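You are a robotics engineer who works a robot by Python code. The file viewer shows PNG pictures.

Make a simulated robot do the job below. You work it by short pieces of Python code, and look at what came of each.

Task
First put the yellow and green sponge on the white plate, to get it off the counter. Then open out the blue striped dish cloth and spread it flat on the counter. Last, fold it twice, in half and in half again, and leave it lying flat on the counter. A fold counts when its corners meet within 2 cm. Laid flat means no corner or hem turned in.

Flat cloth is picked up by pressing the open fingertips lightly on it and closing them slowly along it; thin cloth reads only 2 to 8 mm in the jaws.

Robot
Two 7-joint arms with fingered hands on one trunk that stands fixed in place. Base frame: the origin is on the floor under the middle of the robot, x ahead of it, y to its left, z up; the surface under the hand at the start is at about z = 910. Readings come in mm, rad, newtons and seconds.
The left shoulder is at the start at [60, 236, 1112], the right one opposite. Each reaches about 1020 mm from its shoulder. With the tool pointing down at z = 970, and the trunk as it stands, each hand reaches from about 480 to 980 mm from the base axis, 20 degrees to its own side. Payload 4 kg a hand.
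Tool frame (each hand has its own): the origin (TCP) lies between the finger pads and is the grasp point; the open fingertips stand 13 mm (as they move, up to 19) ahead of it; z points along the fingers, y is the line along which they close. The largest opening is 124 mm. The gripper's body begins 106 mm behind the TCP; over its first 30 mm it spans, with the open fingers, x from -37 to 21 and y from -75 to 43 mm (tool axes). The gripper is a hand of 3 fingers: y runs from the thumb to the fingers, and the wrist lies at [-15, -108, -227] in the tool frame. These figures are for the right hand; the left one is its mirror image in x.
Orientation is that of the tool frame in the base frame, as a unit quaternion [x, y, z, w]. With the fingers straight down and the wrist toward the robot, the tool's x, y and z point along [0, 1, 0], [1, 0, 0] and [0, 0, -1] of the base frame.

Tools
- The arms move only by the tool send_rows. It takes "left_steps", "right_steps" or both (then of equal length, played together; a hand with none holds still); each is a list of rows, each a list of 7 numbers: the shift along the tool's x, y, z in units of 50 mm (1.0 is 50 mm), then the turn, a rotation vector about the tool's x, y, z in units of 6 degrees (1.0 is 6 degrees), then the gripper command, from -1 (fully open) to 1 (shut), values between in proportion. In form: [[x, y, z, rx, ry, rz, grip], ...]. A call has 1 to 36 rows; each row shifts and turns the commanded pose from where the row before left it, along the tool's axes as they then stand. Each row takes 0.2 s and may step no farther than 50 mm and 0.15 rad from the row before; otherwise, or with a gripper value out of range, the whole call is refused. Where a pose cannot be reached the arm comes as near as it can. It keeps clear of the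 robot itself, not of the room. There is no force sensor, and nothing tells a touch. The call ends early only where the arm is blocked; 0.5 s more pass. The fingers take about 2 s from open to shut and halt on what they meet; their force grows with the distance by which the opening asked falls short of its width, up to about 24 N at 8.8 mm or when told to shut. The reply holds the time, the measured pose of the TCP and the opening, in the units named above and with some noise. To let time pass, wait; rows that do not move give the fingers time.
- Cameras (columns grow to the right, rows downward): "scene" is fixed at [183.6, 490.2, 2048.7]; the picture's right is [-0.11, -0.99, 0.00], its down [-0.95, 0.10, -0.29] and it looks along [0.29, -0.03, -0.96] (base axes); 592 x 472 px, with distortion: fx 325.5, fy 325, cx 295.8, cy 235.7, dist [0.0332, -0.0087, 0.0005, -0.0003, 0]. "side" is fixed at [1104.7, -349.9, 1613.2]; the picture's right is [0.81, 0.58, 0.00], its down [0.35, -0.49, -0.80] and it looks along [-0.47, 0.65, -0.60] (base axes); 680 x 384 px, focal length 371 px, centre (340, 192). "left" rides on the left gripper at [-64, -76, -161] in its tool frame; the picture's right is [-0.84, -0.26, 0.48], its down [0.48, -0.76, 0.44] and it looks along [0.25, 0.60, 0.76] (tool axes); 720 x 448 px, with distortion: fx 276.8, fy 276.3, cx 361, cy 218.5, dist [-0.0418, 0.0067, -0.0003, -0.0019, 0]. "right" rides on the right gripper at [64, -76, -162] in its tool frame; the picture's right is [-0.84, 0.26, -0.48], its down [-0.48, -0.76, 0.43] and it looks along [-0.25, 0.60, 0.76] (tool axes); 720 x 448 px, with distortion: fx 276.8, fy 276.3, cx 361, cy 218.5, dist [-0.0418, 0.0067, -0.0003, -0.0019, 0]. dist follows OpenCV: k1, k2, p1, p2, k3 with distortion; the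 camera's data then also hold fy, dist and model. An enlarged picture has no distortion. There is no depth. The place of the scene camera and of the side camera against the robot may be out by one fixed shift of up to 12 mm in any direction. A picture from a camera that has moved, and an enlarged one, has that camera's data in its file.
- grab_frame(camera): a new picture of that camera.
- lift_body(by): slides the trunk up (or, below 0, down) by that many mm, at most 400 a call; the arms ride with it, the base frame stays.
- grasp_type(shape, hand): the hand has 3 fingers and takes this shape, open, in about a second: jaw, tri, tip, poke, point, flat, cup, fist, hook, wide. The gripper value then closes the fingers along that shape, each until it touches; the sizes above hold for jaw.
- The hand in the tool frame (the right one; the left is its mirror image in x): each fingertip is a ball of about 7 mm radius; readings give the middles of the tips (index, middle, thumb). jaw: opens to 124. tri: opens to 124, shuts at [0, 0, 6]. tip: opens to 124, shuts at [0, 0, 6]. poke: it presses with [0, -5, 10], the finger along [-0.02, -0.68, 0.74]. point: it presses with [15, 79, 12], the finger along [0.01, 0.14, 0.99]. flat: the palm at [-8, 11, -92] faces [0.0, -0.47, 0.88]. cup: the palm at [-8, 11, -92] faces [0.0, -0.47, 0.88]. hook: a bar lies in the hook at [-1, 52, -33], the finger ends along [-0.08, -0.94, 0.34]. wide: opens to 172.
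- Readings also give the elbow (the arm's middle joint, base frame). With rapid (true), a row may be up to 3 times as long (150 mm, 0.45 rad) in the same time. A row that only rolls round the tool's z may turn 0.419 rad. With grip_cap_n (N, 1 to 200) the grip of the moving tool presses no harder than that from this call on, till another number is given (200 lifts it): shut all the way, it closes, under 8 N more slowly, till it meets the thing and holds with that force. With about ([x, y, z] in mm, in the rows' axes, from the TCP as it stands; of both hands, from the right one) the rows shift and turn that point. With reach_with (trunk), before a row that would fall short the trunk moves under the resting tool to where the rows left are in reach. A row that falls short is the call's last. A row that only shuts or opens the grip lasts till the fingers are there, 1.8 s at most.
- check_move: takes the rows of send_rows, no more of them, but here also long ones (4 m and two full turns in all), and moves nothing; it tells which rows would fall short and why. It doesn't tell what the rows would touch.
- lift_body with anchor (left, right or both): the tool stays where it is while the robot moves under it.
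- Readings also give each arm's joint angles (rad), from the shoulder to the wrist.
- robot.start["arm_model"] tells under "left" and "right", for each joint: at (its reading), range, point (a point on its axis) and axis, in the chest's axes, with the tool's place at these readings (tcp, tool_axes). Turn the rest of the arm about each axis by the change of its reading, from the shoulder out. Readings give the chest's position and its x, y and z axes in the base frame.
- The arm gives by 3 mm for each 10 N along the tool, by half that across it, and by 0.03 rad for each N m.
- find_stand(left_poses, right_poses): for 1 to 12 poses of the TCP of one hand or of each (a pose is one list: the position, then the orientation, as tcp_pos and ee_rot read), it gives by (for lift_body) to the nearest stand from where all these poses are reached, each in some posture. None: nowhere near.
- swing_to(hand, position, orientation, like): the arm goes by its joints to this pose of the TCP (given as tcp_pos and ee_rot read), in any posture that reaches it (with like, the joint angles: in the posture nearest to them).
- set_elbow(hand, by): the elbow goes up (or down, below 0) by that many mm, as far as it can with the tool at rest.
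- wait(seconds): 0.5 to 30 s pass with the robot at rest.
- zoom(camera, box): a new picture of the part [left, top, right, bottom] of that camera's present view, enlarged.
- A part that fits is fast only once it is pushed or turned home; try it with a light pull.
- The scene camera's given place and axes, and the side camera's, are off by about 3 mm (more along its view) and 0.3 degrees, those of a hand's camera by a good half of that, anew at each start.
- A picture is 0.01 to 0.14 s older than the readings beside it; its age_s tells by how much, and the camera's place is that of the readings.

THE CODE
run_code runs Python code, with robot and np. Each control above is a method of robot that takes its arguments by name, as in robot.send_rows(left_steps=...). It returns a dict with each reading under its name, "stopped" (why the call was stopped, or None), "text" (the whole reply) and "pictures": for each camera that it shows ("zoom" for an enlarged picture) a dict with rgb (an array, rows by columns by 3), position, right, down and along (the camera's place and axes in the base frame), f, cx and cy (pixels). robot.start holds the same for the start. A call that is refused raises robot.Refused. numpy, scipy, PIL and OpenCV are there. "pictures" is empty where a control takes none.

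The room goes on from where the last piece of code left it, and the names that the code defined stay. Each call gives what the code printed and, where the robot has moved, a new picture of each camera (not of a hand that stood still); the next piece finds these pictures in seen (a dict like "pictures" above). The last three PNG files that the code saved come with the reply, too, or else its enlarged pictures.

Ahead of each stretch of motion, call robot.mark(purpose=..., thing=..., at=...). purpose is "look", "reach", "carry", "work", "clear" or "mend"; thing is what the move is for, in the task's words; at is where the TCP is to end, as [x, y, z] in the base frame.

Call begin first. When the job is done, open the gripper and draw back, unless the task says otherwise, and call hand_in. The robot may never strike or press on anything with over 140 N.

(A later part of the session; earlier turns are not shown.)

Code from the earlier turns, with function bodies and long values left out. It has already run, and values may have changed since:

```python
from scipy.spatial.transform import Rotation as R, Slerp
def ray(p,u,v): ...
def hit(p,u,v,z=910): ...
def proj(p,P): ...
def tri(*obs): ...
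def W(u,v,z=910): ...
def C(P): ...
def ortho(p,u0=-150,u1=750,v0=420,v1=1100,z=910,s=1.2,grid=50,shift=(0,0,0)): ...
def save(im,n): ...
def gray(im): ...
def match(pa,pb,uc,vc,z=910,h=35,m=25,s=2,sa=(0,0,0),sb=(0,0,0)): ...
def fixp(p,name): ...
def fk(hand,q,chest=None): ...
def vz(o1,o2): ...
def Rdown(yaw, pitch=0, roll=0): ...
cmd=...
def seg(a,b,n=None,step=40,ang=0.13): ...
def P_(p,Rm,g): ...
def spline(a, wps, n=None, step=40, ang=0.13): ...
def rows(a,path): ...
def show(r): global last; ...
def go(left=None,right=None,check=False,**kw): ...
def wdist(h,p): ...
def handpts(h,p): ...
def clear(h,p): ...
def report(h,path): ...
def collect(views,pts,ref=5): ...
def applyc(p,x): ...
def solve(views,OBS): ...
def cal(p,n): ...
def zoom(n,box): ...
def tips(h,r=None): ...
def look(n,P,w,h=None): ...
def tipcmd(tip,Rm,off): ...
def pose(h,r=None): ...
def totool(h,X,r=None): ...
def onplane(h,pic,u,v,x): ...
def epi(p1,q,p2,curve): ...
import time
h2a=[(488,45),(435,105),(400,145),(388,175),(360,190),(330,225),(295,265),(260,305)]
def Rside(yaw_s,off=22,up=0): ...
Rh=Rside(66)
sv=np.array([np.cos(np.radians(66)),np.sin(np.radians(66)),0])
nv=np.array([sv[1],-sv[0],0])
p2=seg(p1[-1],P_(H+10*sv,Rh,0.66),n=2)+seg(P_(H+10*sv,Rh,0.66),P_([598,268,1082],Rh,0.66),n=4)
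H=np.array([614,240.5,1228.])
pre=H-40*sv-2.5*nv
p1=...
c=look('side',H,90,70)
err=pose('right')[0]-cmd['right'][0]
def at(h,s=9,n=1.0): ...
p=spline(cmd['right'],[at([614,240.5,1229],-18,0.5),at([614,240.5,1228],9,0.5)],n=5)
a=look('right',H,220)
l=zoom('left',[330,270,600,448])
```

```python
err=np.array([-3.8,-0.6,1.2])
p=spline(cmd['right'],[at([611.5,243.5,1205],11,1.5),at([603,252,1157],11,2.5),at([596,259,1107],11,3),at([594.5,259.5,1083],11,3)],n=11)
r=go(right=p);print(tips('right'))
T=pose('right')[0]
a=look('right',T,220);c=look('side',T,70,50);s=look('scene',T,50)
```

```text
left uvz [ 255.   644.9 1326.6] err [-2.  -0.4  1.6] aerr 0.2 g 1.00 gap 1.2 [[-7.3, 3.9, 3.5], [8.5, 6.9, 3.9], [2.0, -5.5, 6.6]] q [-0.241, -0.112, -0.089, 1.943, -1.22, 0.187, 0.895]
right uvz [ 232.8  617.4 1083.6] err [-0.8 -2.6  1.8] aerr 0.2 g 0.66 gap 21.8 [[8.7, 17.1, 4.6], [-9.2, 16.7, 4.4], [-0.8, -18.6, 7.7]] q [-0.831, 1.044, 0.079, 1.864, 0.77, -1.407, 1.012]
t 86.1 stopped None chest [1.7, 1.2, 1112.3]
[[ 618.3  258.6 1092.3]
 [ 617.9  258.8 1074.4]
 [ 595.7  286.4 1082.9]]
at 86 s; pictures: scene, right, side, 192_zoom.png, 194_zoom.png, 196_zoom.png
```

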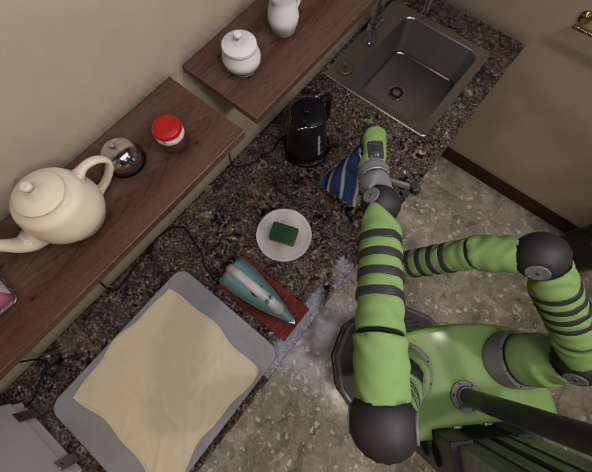

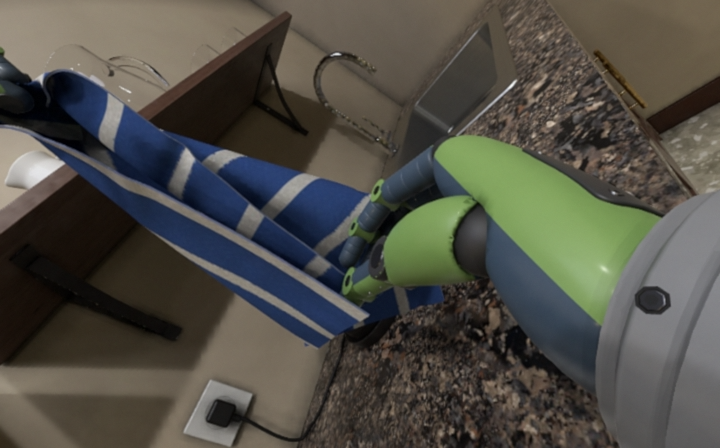

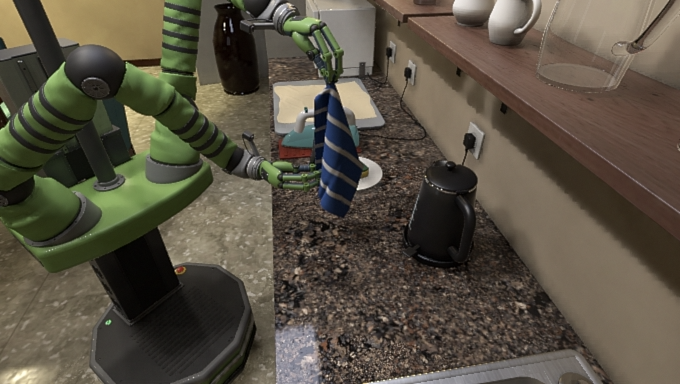

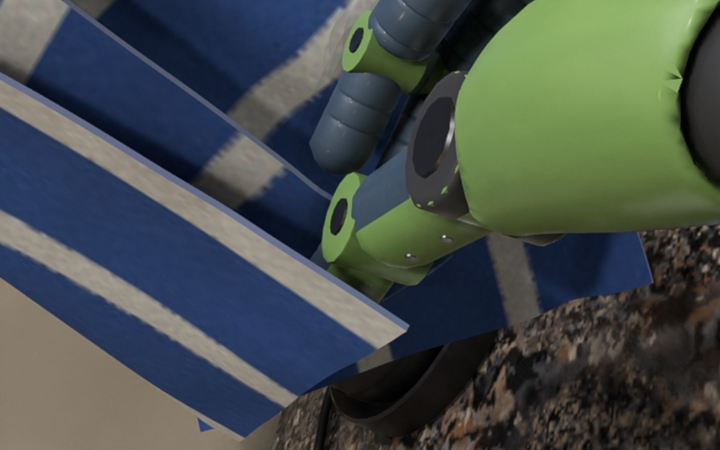

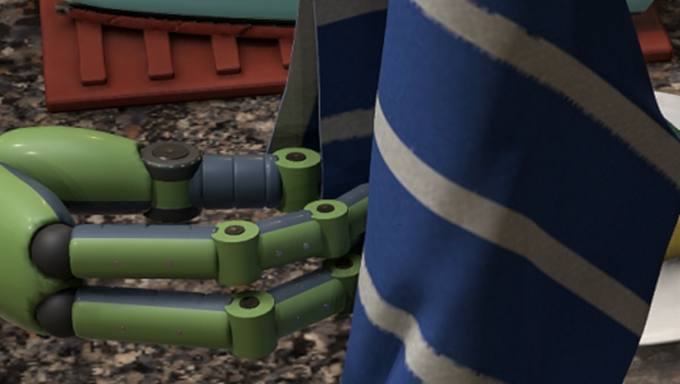

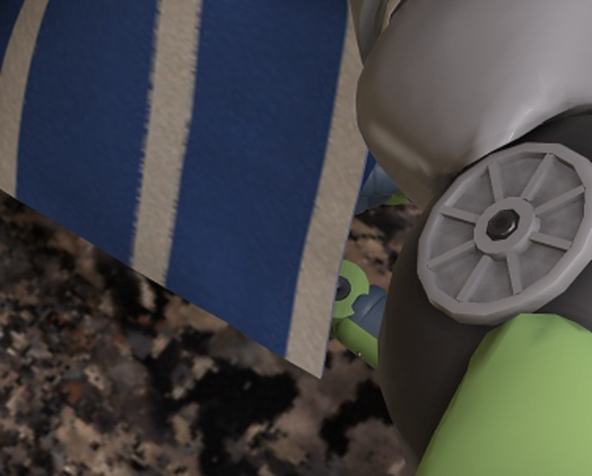

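```python
c0=cmd['right'];a0=P_(c0[0]+2*sv,Rh,1.0)
a1=P_(a0[0]-25*sv+25*nv+[0,0,12],Rh,1.0)
robot.mark(purpose='work',thing='blue striped dish cloth, take the second corner',at=[float(x) for x in a1[0]])
r=go(right=seg(c0,a0,n=4)+[a0]*3+seg(a0,a1,n=3));print(tips('right'))
T=pose('right')[0]
a=look('right',T,220);c=look('side',T+[0,0,30],110,80)
```

```text
left uvz [ 256.2  644.3 1325.8] err [-0.8 -1.   0.8] aerr 0.2 g 1.00 gap 1.2 [[-7.3, 3.9, 3.5], [9.1, 7.0, 3.6], [2.0, -5.5, 6.6]] q [-0.244, -0.112, -0.091, 1.941, -1.211, 0.187, 0.887]
right uvz [ 264.3  607.  1094.9] err [-0.9 -0.7  1.1] aerr 0.2 g 1.00 gap 0.1 [[7.9, 0.9, 4.6], [-8.3, 6.3, 7.3], [-3.4, -4.1, 7.4]] q [-0.808, 0.981, 0.042, 1.922, 0.735, -1.374, 1.04]
t 89.5 stopped None chest [1.7, 0.5, 1111.8]
[[ 621.7  240.4 1102.8]
 [ 627.4  238.5 1086.6]
 [ 620.3  246.  1091.5]]
at 90 s; pictures: scene, right, side, 200_zoom.png, 202_zoom.png
```

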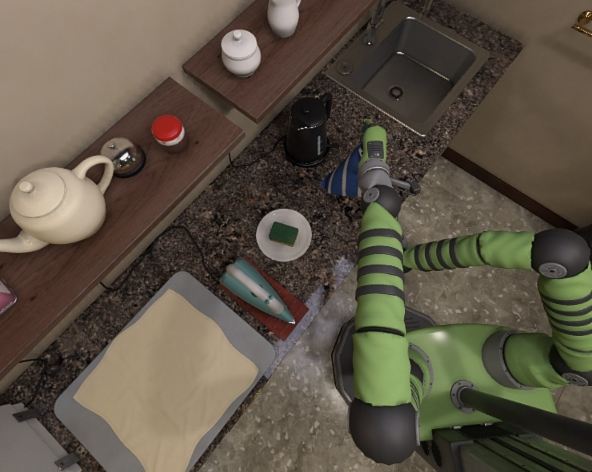

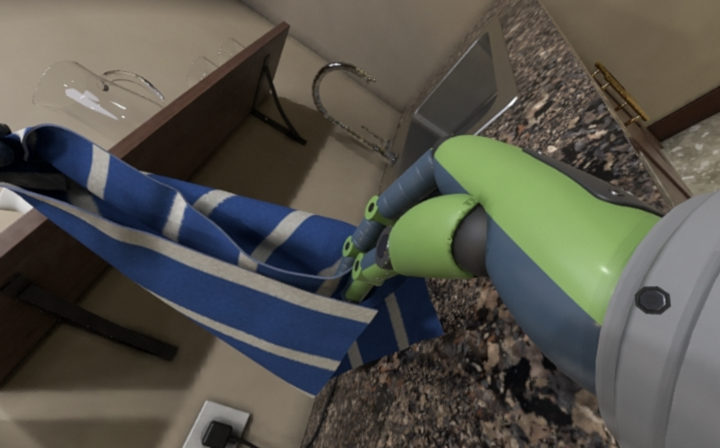

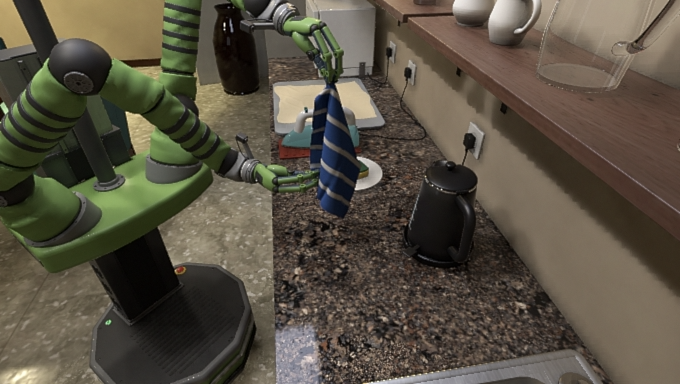

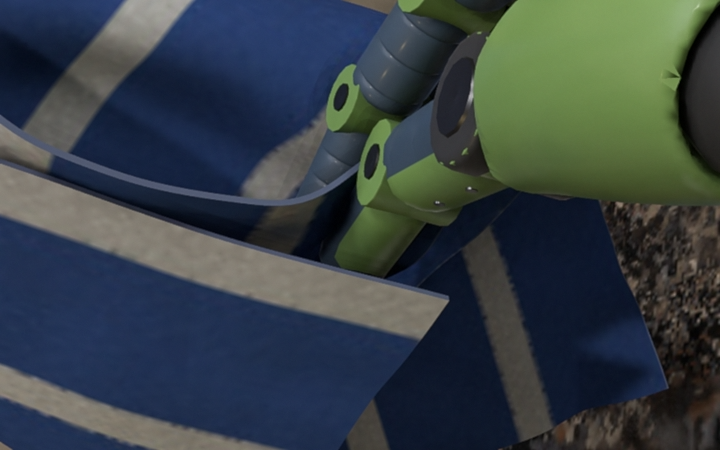

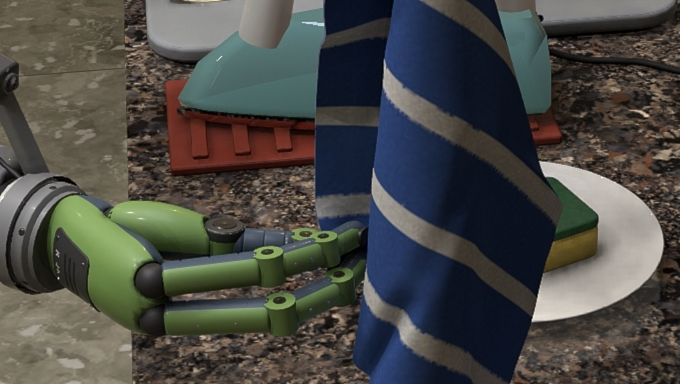

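```python
def both(ts,f):
    A=[f(t) for t in ts];return [x[0] for x in A],[x[1] for x in A]
def ease(n): t=np.arange(1,n+1)/n;return 0.6*t+0.4*(1-np.cos(np.pi*t))/2
l0,r0=cmd['left'],cmd['right']
l1=P_([680,262,1265],Rdown(0,35),1);Rr1=Rdown(0,35)
d0=r0[0]-l0[0];D0=np.linalg.norm(d0);d0=d0/D0;d1=np.array([0,-1.,0]);om=np.arccos(d0@d1)
sl=Slerp([0,1],R.from_matrix([l0[1],l1[1]]));sr=Slerp([0,1],R.from_matrix([r0[1],Rr1]))
def f(t):
    pl=l0[0]+(l1[0]-l0[0])*t;d=(np.sin((1-t)*om)*d0+np.sin(t*om)*d1)/np.sin(om)
    return P_(pl,sl(t).as_matrix(),1),P_(pl+d*(D0+(240-D0)*t-10*np.sin(np.pi*t)),sr(t).as_matrix(),1)
pl,pr=both(ease(18),f)
robot.mark(purpose='work',thing='blue striped dish cloth, spread it between the hands',at=[float(x) for x in pr[-1][0]])
ck=go(left=pl,right=pr,check=True)
if 'every row is in reach' in ck['text']:
    r=go(left=pl,right=pr)
    time.sleep(2)
    c=look('side',[680,140,1130],260,220);s=look('scene',[680,140,1130],170);l=zoom('left',[300,130,720,448])
```

```text
every row is in reach
left fingertips at the last pose, as now bent (base frame): [[683.0, 254.0, 1266.0], [685.0, 270.0, 1267.0], [677.0, 263.0, 1257.0]]
right fingertips at the last pose, as now bent (base frame): [[682.0, 28.0, 1264.0], [687.0, 13.0, 1265.0], [677.0, 17.0, 1259.0]]
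left uvz [ 289.7  665.3 1265.6] err [-1.2 -2.9  0.6] aerr 0.2 g 1.00 gap 1.1 [[-7.3, 3.9, 3.5], [8.2, 6.5, 3.8], [2.0, -5.5, 6.6]] q [-0.187, 0.023, -0.042, 1.983, -2.058, 0.274, 1.785]
right uvz [ 460.7  497.3 1265.5] err [-1.  -2.3  0.5] aerr 0.3 g 1.00 gap 0.1 [[8.7, -1.6, 4.0], [-6.7, 8.7, 8.1], [-4.0, -2.9, 6.0]] q [-1.007, 0.398, -0.412, 1.794, 1.447, -0.634, -1.339]
t 95.0 stopped None chest [2.0, 0.6, 1111.4]
at 98 s; pictures: scene, right, left, side, 207_zoom.png, 209_zoom.png, 210_zoom.png
```

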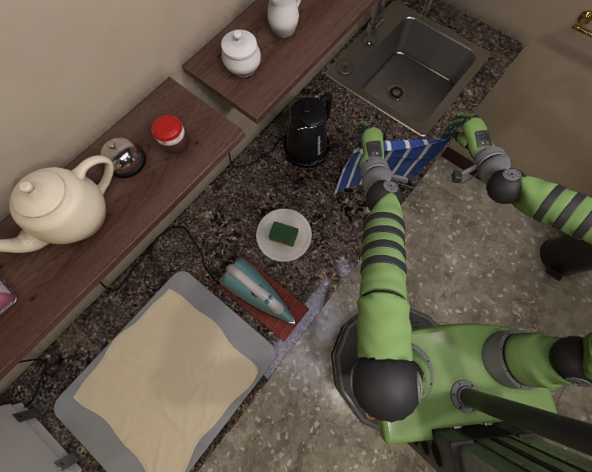

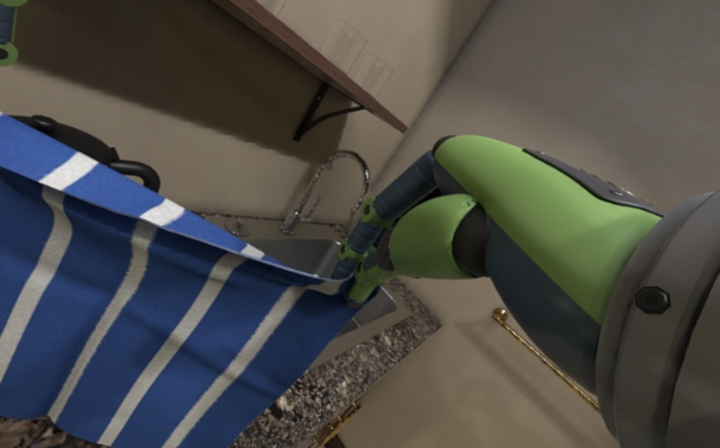

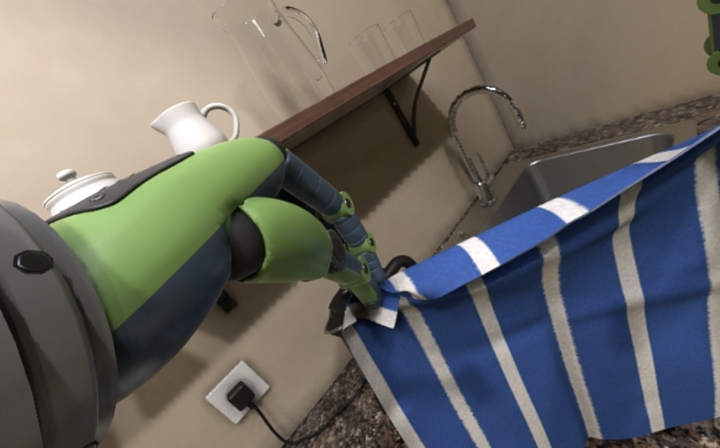

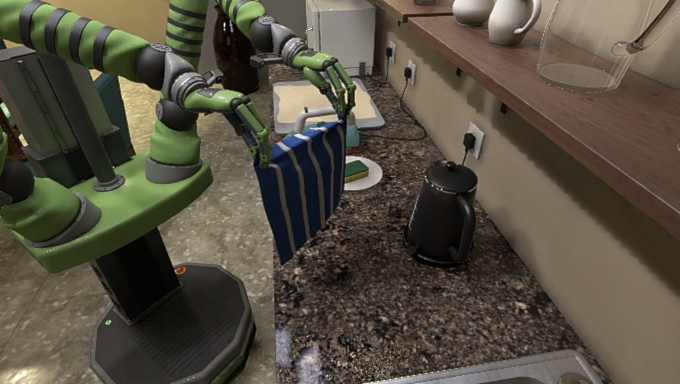

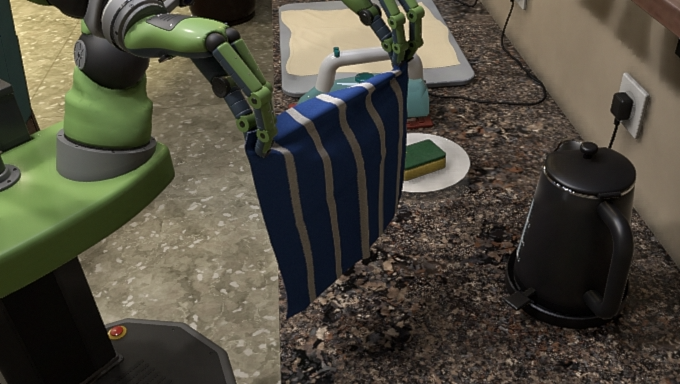

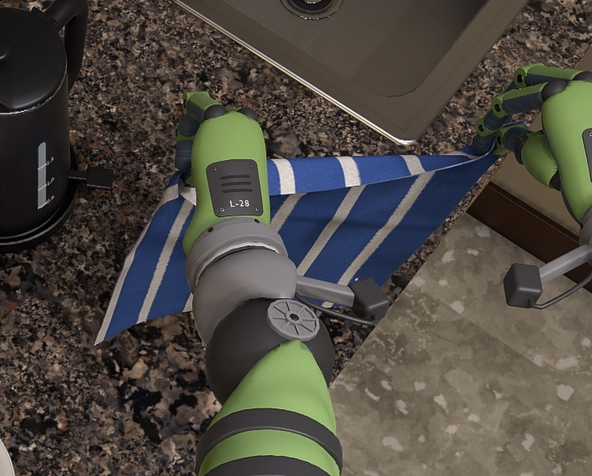

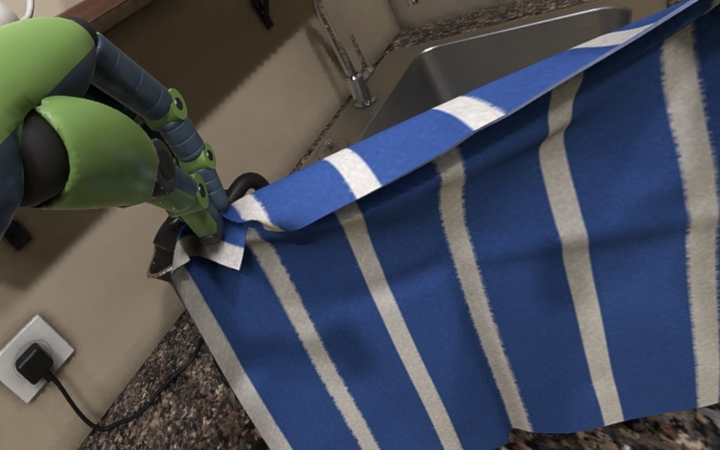

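```python
c=look('side',[680,140,1100],130,160);s=look('scene',[680,150,1100],140,100);a=zoom('right',[0,200,420,448])
```

```text
at 103 s; pictures: 213_zoom.png, 215_zoom.png, 216_zoom.png
```

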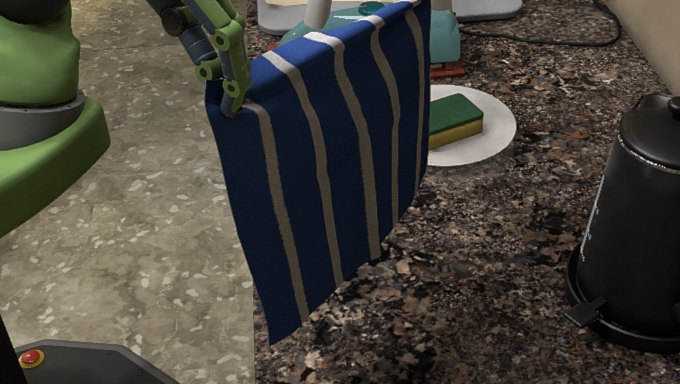

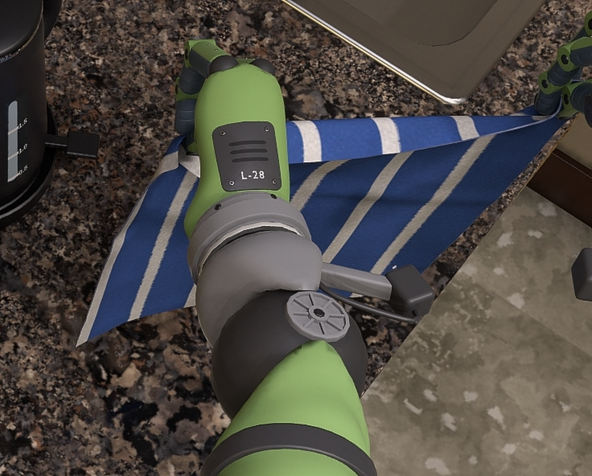

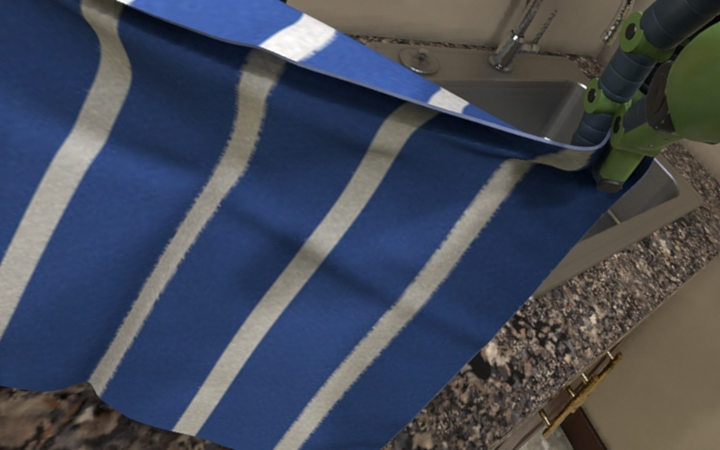

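```python
print('mid',tri((a,97,390),(c,374,261)));print('s2',tri((a,185,433),(c,336,286)))
print('C4',tri((s,76,347),(c,421,182)))
o,d=ray(c,269,346);print('C3',[o+d*(z-o[2])/d[2] for z in (980,990,1000)])
print('s1',tri((s,135,318),(c,411,203)))
```

```text
mid (array([690. , 171.7, 997. ]), [0.1, 0.1])
s2 (array([681.5, 122.6, 996.4]), [0.6, 0.6])
C4 (array([653.6, 311. , 995.4]), [3.9, 3.9])
C3 [array([670.2,  36.5, 980. ]), array([677.2,  30.5, 990. ]), array([ 684.2,   24.4, 1000. ])]
s1 (array([ 672.1,  262.3, 1004.7]), [1.4, 1.4])
at 103 s; pictures: none, as the robot has not moved
```

```python
l0,r0=cmd['left'],cmd['right']
def pair(l0,r0,l1,r1,bow=0):
    sl=Slerp([0,1],R.from_matrix([l0[1],l1[1]]));sr=Slerp([0,1],R.from_matrix([r0[1],r1[1]]))
    D0=np.linalg.norm(l0[0]-r0[0]);D1=np.linalg.norm(l1[0]-r1[0])
    def f(t):
        pl=l0[0]+(l1[0]-l0[0])*t;pr=r0[0]+(r1[0]-r0[0])*t;m=(pl+pr)/2;d=(pl-pr)/np.linalg.norm(pl-pr)*(D0+(D1-D0)*t)/2
        return P_(m+d,sl(t).as_matrix(),l0[2]+(l1[2]-l0[2])*t),P_(m-d,sr(t).as_matrix(),r0[2]+(r1[2]-r0[2])*t)
    return f
lA=P_(W(608,748,1198),Rdown(-32,35),1);rA=P_(W(596,508,1208),Rdown(-22,35),1)
lB=P_(W(243,748,932),Rdown(-70,3),1);rB=P_(W(230,508,932),Rdown(-15,38),1)
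pl,pr=both(ease(14),pair(l0,r0,lA,rA))
ql,qr=both(ease(20),pair(lA,rA,lB,rB))
report('left',pl);report('left',ql);report('right',pr+qr)
ck=go(left=pl+ql,right=pr+qr,check=True)
if 'every row is in reach' in ck['text']:
    robot.mark(purpose='carry',thing='blue striped dish cloth',at=[float(x) for x in lA[0]])
    r=go(left=pl,right=pr)
    time.sleep(1)
    s=look('scene',W(600,640,1050),150,130);c=look('side',W(600,640,1050),330,250)
```

```text
left 14 rows; wrist max 753 {'kettle': 146, 'handle': 165, 'switch': 263, 'shelf': 95}
left 20 rows; wrist max 747 {'kettle': 45, 'handle': 120, 'switch': 79, 'shelf': 91}
right 34 rows; wrist max 605 {'kettle': 304, 'handle': 353, 'switch': 284, 'shelf': 328}
every row is in reach
left fingertips at the last pose, as now bent (base frame): [[697.0, 345.0, 931.0], [713.0, 348.0, 930.0], [702.0, 357.0, 926.0]]
right fingertips at the last pose, as now bent (base frame): [[525.0, 200.0, 929.0], [532.0, 183.0, 932.0], [521.0, 186.0, 927.0]]
left uvz [ 607.8  742.7 1201.7] err [-0.2 -5.3  3.7] aerr 0.6 g 1.00 gap 1.1 [[-7.3, 3.0, 2.9], [8.2, 6.5, 3.8], [2.0, -5.5, 6.6]] q [-0.145, 0.96, -0.054, 0.721, -2.436, -0.482, 2.056]
right uvz [ 595.1  506.5 1207.7] err [-0.9 -1.5 -0.3] aerr 0.5 g 1.00 gap 0.1 [[8.2, -0.2, 5.6], [-5.4, 9.5, 9.0], [-6.2, -3.3, 6.3]] q [-0.871, 0.653, -0.503, 1.569, 1.559, -0.773, -1.253]
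t 110.4 stopped None chest [3.0, 0.3, 1112.3]
at 112 s; pictures: scene, right, left, side, 220_zoom.png, 222_zoom.png
```

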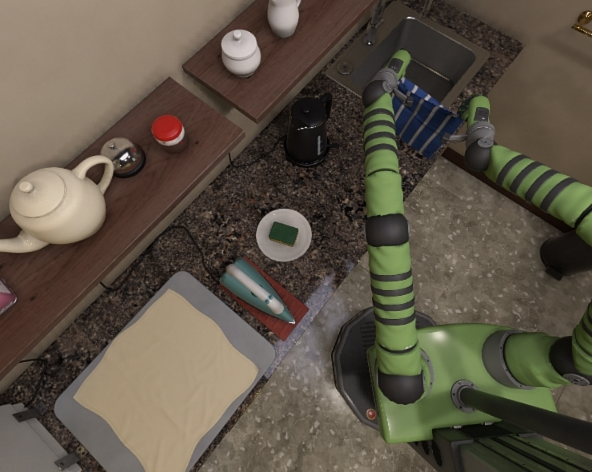

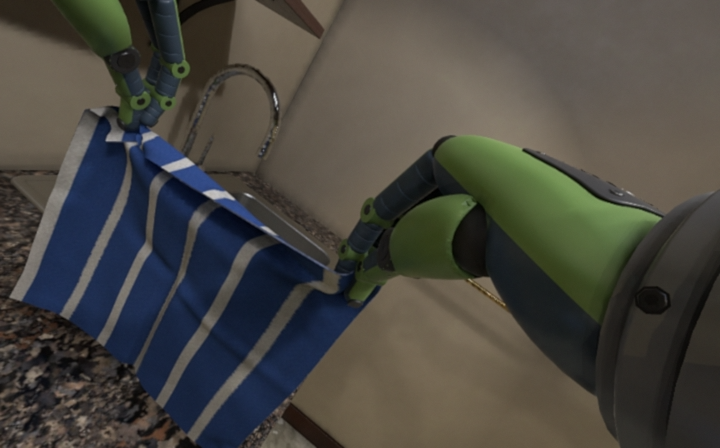

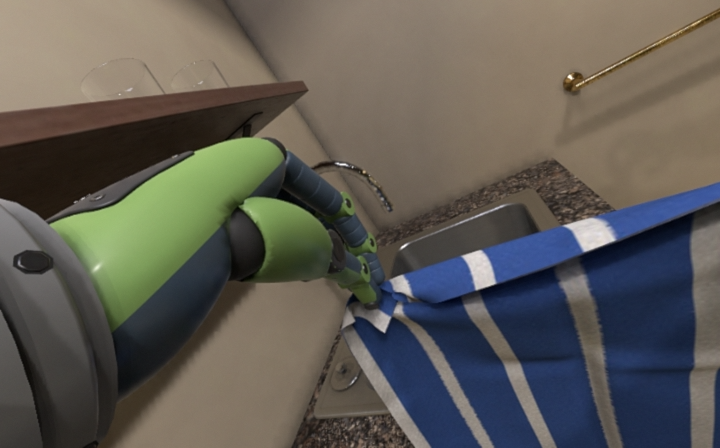

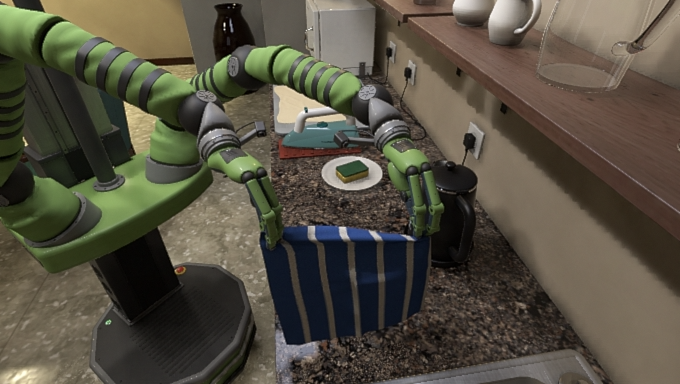

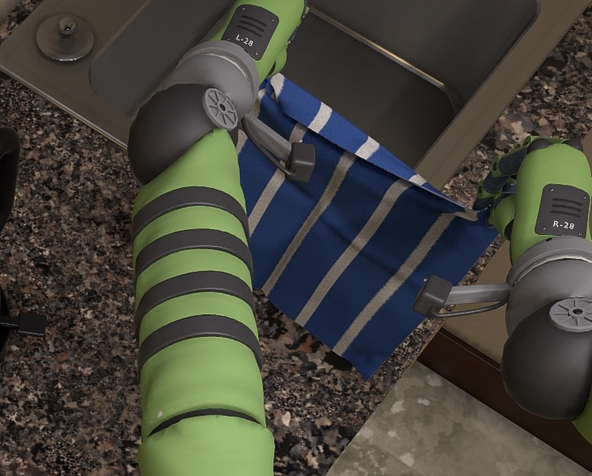

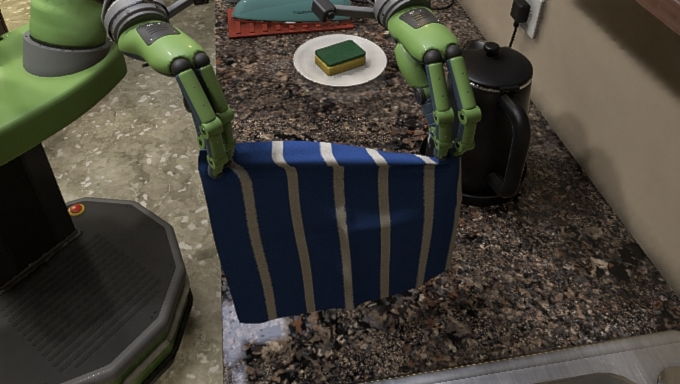

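```python
robot.mark(purpose='work',thing='blue striped dish cloth, lay it out flat',at=[float(x) for x in lB[0]])
f=pair(lA,rA,lB,rB)
def f2(t):
    a,b=f(t);dz=np.array([0,0,14*np.sin(np.pi*min(t/0.9,1))]);return P_(a[0]+dz,a[1],1),P_(b[0]+dz,b[1],1)
ts=ease(20)
ql,qr=both(ts[:10],f2)
r=go(left=ql,right=qr)
s=look('scene',W(480,640,950),150,130);c=look('side',W(480,640,950),300,220)
```

```text
left uvz [ 426.1  744.8 1080.8] err [ 0.6 -3.2  2. ] aerr 0.3 g 1.00 gap 0.4 [[-7.1, 3.9, 3.2], [8.2, 6.5, 3.8], [1.7, -5.0, 7.0]] q [0.119, 0.75, 0.037, 1.143, -2.475, -0.773, 1.635]
right uvz [ 414.5  508.5 1088.5] err [1.5 0.6 4.7] aerr 0.2 g 1.00 gap 0.1 [[8.2, -0.2, 5.6], [-5.4, 9.5, 9.0], [-6.2, -3.3, 6.3]] q [-1.11, 0.796, -0.442, 1.861, 1.45, -0.979, -0.799]
t 115.1 stopped None chest [3.8, 0.9, 1111.5]
at 115 s; pictures: scene, right, left, side, 226_zoom.png, 228_zoom.png
```

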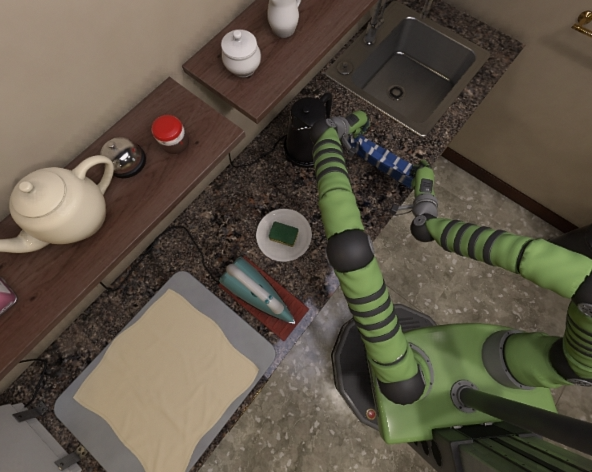

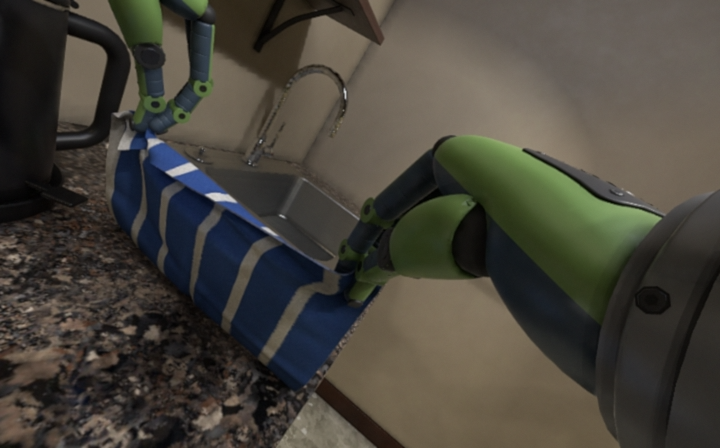

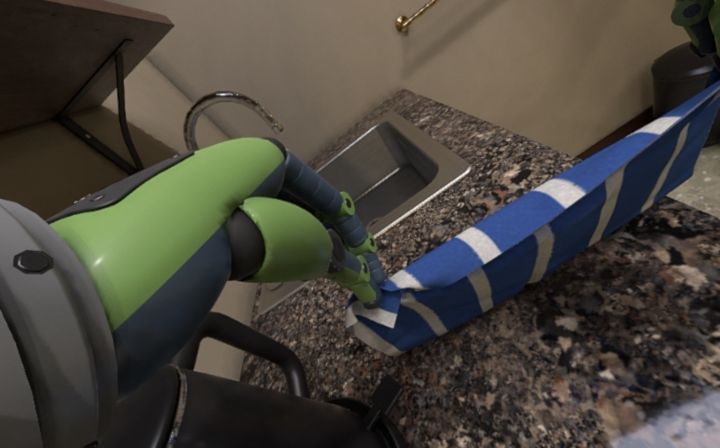

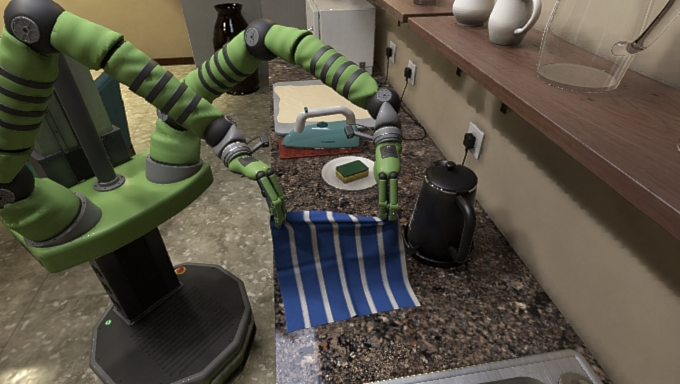

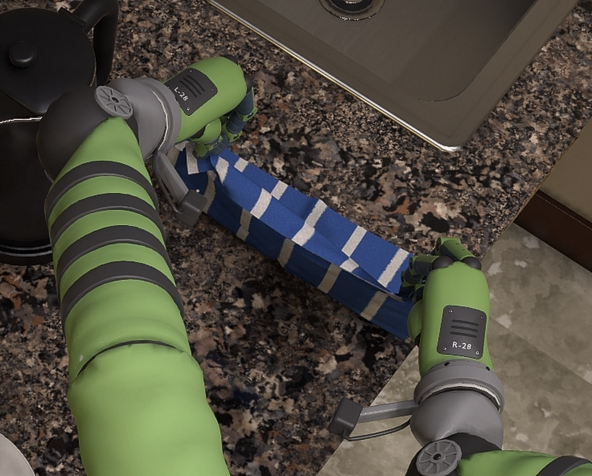

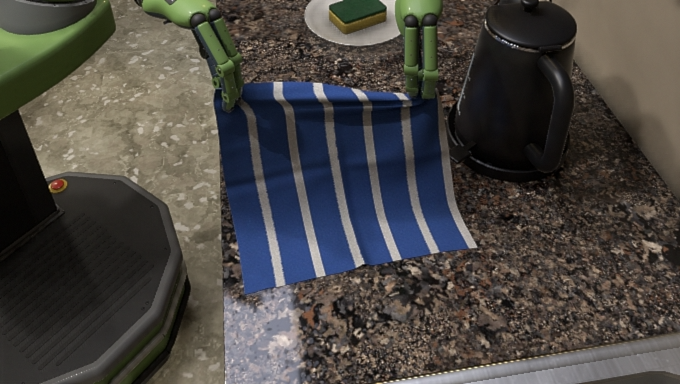

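```python
A=C(hit(c,246,294,911));B=C(hit(c,478,247,911));print(A,B,np.linalg.norm(A-B))
print('counter edge',C(hit(c,223,380,910)),C(hit(c,221,250,910)))
```

```text
[570.4 511.1 911. ] [549.2 806.8 911. ] 296.38601883279176
counter edge [668.5 482.4 910. ] [502.4 482.3 910. ]
at 115 s; pictures: none, as the robot has not moved
```

```python
lB=P_(W(254,749,930),Rdown(-72,0),1);rB=P_(W(224,510,930),Rdown(-18,38),1)
f=pair(cmd['left'],cmd['right'],lB,rB)
ql,qr=both(ease(13),f)
report('left',ql)
r=go(left=ql,right=qr);print(tips('left'),tips('right'))
c=look('side',W(370,640,920),230,150);l=look('left',pose('left')[0],300);a=look('right',pose('right')[0],300)
```

```text
left 13 rows; wrist max 692 {'kettle': 44, 'handle': 125, 'switch': 82, 'shelf': 99}
left uvz [252.  746.9 930.6] err [-2.  -2.1  0.6] aerr 0.4 g 1.00 gap 0.0 [[-7.1, 3.9, 3.2], [9.7, 7.2, 4.8], [3.0, -3.4, 7.8]] q [0.108, 0.799, -0.311, 1.269, -2.522, -1.084, 1.239]
right uvz [225.1 508.7 933.5] err [ 1.1 -1.3  3.5] aerr 0.5 g 1.00 gap 0.1 [[8.2, -0.2, 5.6], [-5.4, 9.5, 9.0], [-6.2, -3.3, 6.3]] q [-1.29, 1.18, -0.269, 1.773, 1.651, -1.197, -0.546]
t 118.4 stopped None chest [3.0, 2.9, 1111.9]
[[703.2 339.  927.5]
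 [720.2 341.  925.8]
 [710.6 349.  922.8]] [[526.  203.6 929. ]
 [531.  187.7 932.3]
 [519.6 190.6 926.5]]
at 120 s; pictures: scene, right, left, side, 232_zoom.png, 234_zoom.png, 236_zoom.png
```

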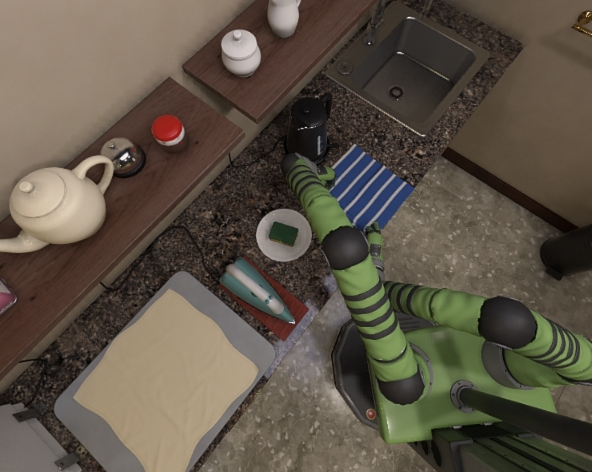

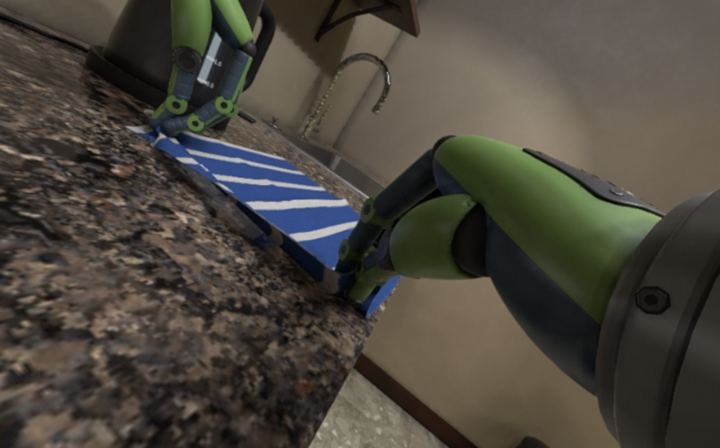

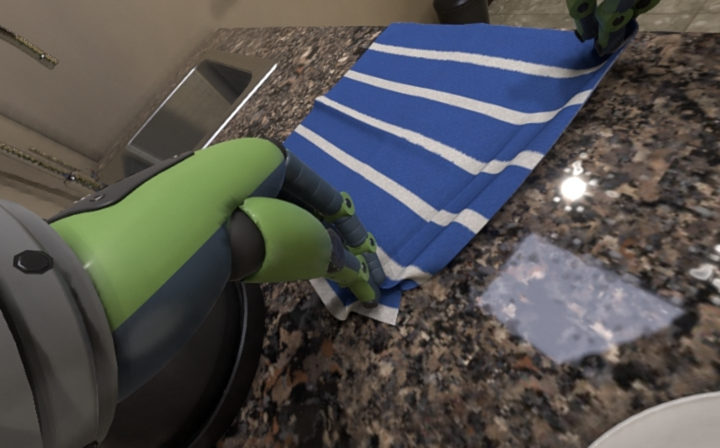

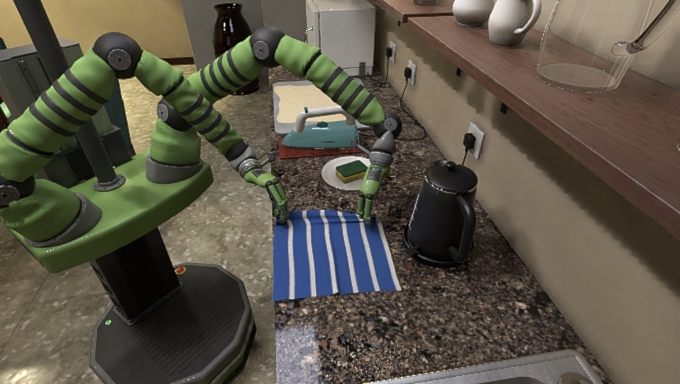

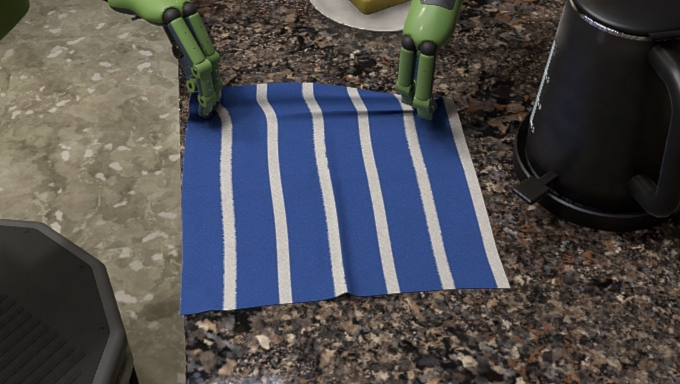

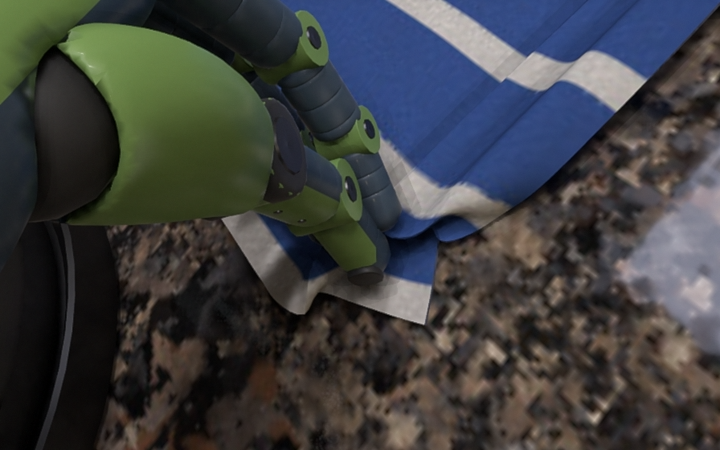

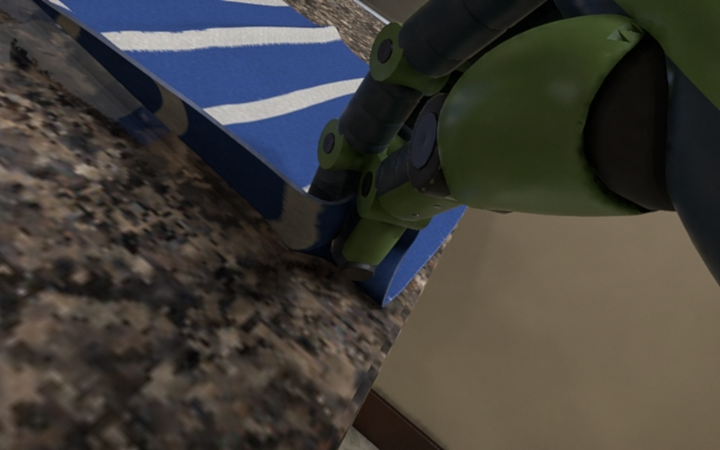

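```python
A=C(hit(c,180,314,911));B=C(hit(c,510,288,911));print(A,B,np.linalg.norm(A-B))
for q in [(182,220),(183,160),(190,120)]: print('front hem',C(hit(c,*q,911)))
for q in [(490,225),(470,165),(455,110)]: print('back hem',C(hit(c,*q,911)))
print('C1',C(hit(l,425,324,914)))
```

```text
[485.1 479.6 911. ] [502.6 775.2 911. ] 296.0611541389718
front hem [374.4 482.6 911. ]
front hem [290.7 484.6 911. ]
front hem [228.9 492.9 911. ]
back hem [426.9 777.4 911. ]
back hem [344.1 778.9 911. ]
back hem [257.7 784.  911. ]
C1 [225.2 756.6 914. ]
at 120 s; pictures: none, as the robot has not moved
```

```python
l1=P_(W(245,757,928),Rdown(-76,-4.5),1);r1=P_(W(224,516,929),Rdown(-18,32),1)
l2=P_(l1[0]-[0,0,6.0],l1[1],1)
yl=l1[1][:,1]*[1,1,0];yr=r1[1][:,1]*[1,1,0]/np.cos(np.radians(32))
l3=P_(l2[0]-yl*17+[0,0,1.0],l1[1],0.45)
r3=P_(r1[0]-yr*13+[0,0,3],Rdown(-18,20),0.6)
ql=seg(cmd['left'],l1,n=3)+seg(l1,l2,n=2)+seg(l2,l3,n=7)
qr=seg(cmd['right'],r1,n=3)+[r1]*2+seg(r1,r3,n=7)
robot.mark(purpose='clear',thing='blue striped dish cloth, let go and smooth the corners',at=[float(x) for x in l3[0]])
r=go(left=ql,right=qr);print(tips('left'),tips('right'))
c=look('side',W(360,640,920),200,130);l=look('left',pose('left')[0],300);a=look('right',pose('right')[0],300)
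```

```text
left uvz [228.2 766.2 925.3] err [-2.2  0.5  2.3] aerr 0.4 g 0.45 gap 26.9 [[-6.4, 17.8, 2.1], [8.9, 16.1, 3.0], [0.4, -13.6, 10.0]] q [0.068, 0.836, -0.422, 1.215, -2.538, -1.147, 1.182]
right uvz [211.8 506.5 934.5] err [-0.7 -3.5  2.5] aerr 0.3 g 0.60 gap 24.0 [[8.7, 20.0, 5.3], [-9.2, 18.7, 4.6], [-0.2, -20.4, 7.9]] q [-1.15, 1.038, -0.157, 1.758, 1.777, -1.033, -0.77]
t 123.2 stopped None chest [2.9, 2.7, 1112.2]
[[703.9 356.8 921.7]
 [718.3 362.3 921.1]
 [702.7 389.4 916.4]] [[531.7 206.8 936.4]
 [524.8 190.2 936.5]
 [493.7 209.7 920.1]]
at 124 s; pictures: scene, right, left, side, 240_zoom.png, 242_zoom.png, 244_zoom.png
```

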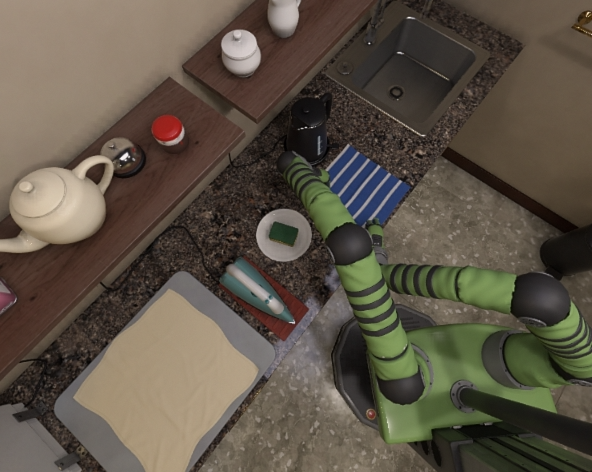

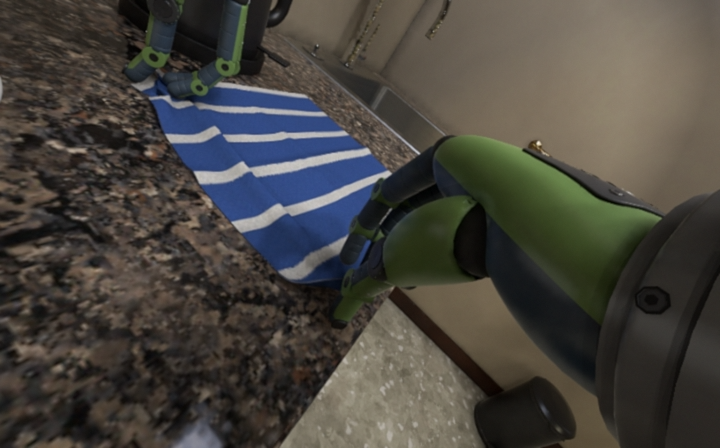

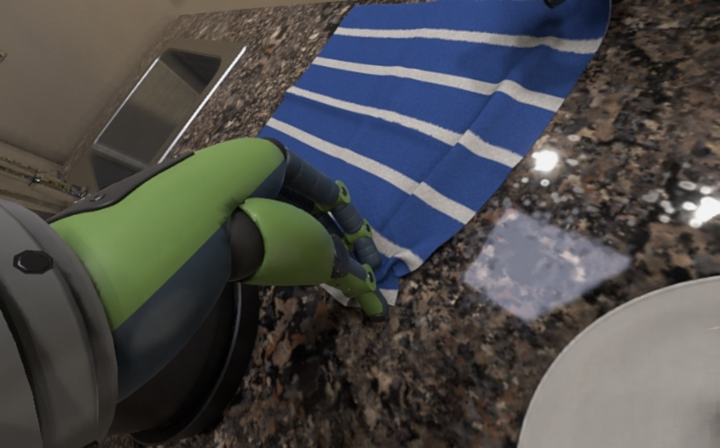

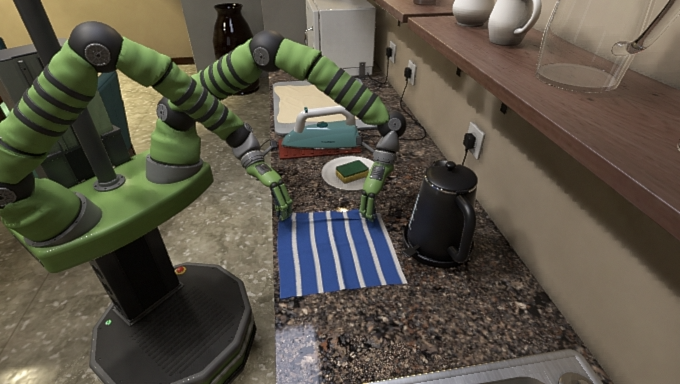

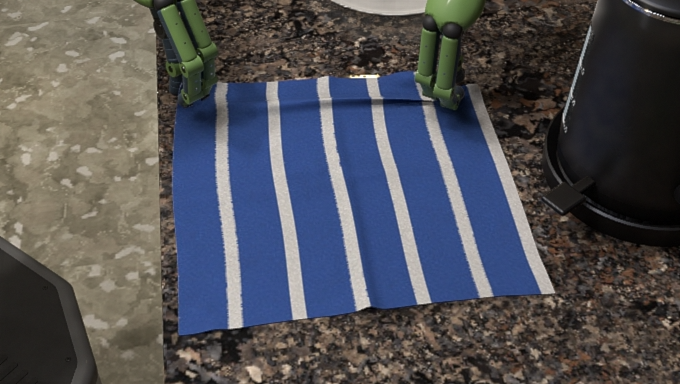

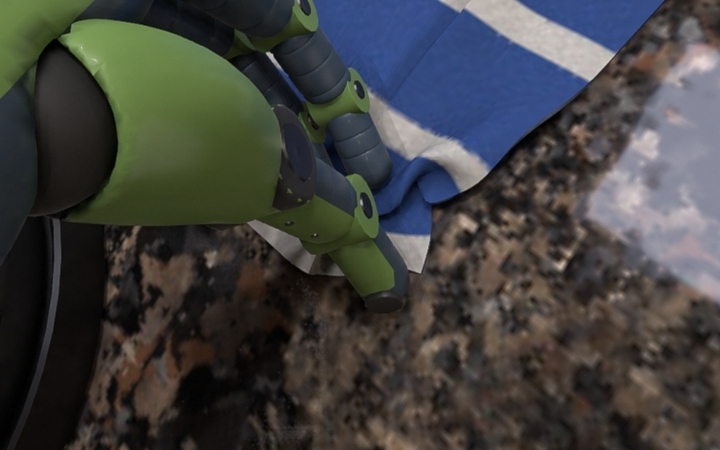

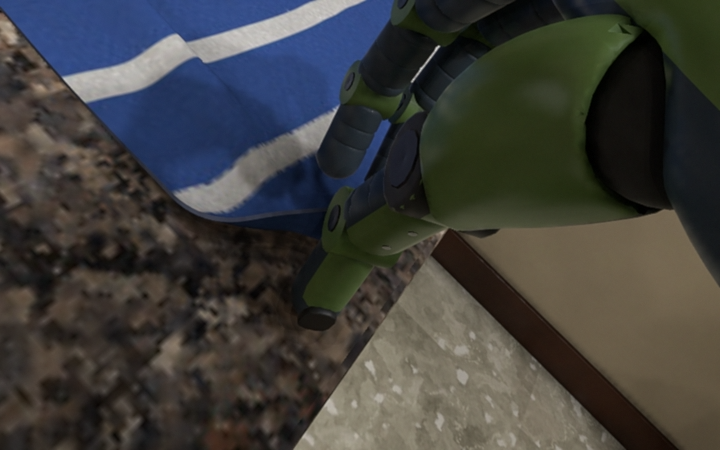

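```python
l0,r0=cmd['left'],cmd['right']
l1=P_(l0[0]+[0,0,40],l0[1],0.45);r1=P_(r0[0]+[0,0,40]-yr*5,Rdown(-5,0),0.5)
robot.mark(purpose='clear',thing='blue striped dish cloth',at=[float(x) for x in l1[0]])
r=go(left=spline(l0,[l1],n=5),right=spline(r0,[r1],n=5));print(tips('left'),tips('right'))
c=look('side',W(340,640,920),170,110);l=look('left',W(235,750,915),260);a=look('right',W(225,510,915),260)
```

```text
left uvz [228.7 764.4 964. ] err [-1.7 -1.2  1. ] aerr 0.4 g 0.45 gap 34.2 [[-7.6, 24.5, 4.1], [9.3, 23.0, 4.1], [0.0, -24.9, 7.7]] q [0.035, 0.792, -0.445, 1.197, -2.55, -1.201, 1.223]
right uvz [206.9 503.7 974.1] err [-1.1 -4.   2.1] aerr 0.2 g 0.50 gap 30.3 [[7.5, 22.1, 5.3], [-9.0, 22.3, 4.7], [-1.3, -24.0, 8.6]] q [-0.904, 0.85, 0.024, 1.742, 1.962, -0.84, -1.293]
t 125.7 stopped None chest [3.3, 2.5, 1112.2]
[[703.4 348.6 958. ]
 [719.5 354.1 958.2]
 [698.7 398.5 958.2]] [[526.6 211.9 968.7]
 [525.4 195.4 969.3]
 [480.  207.1 965.6]]
at 126 s; pictures: scene, right, left, side, 248_zoom.png, 250_zoom.png, 252_zoom.png
```

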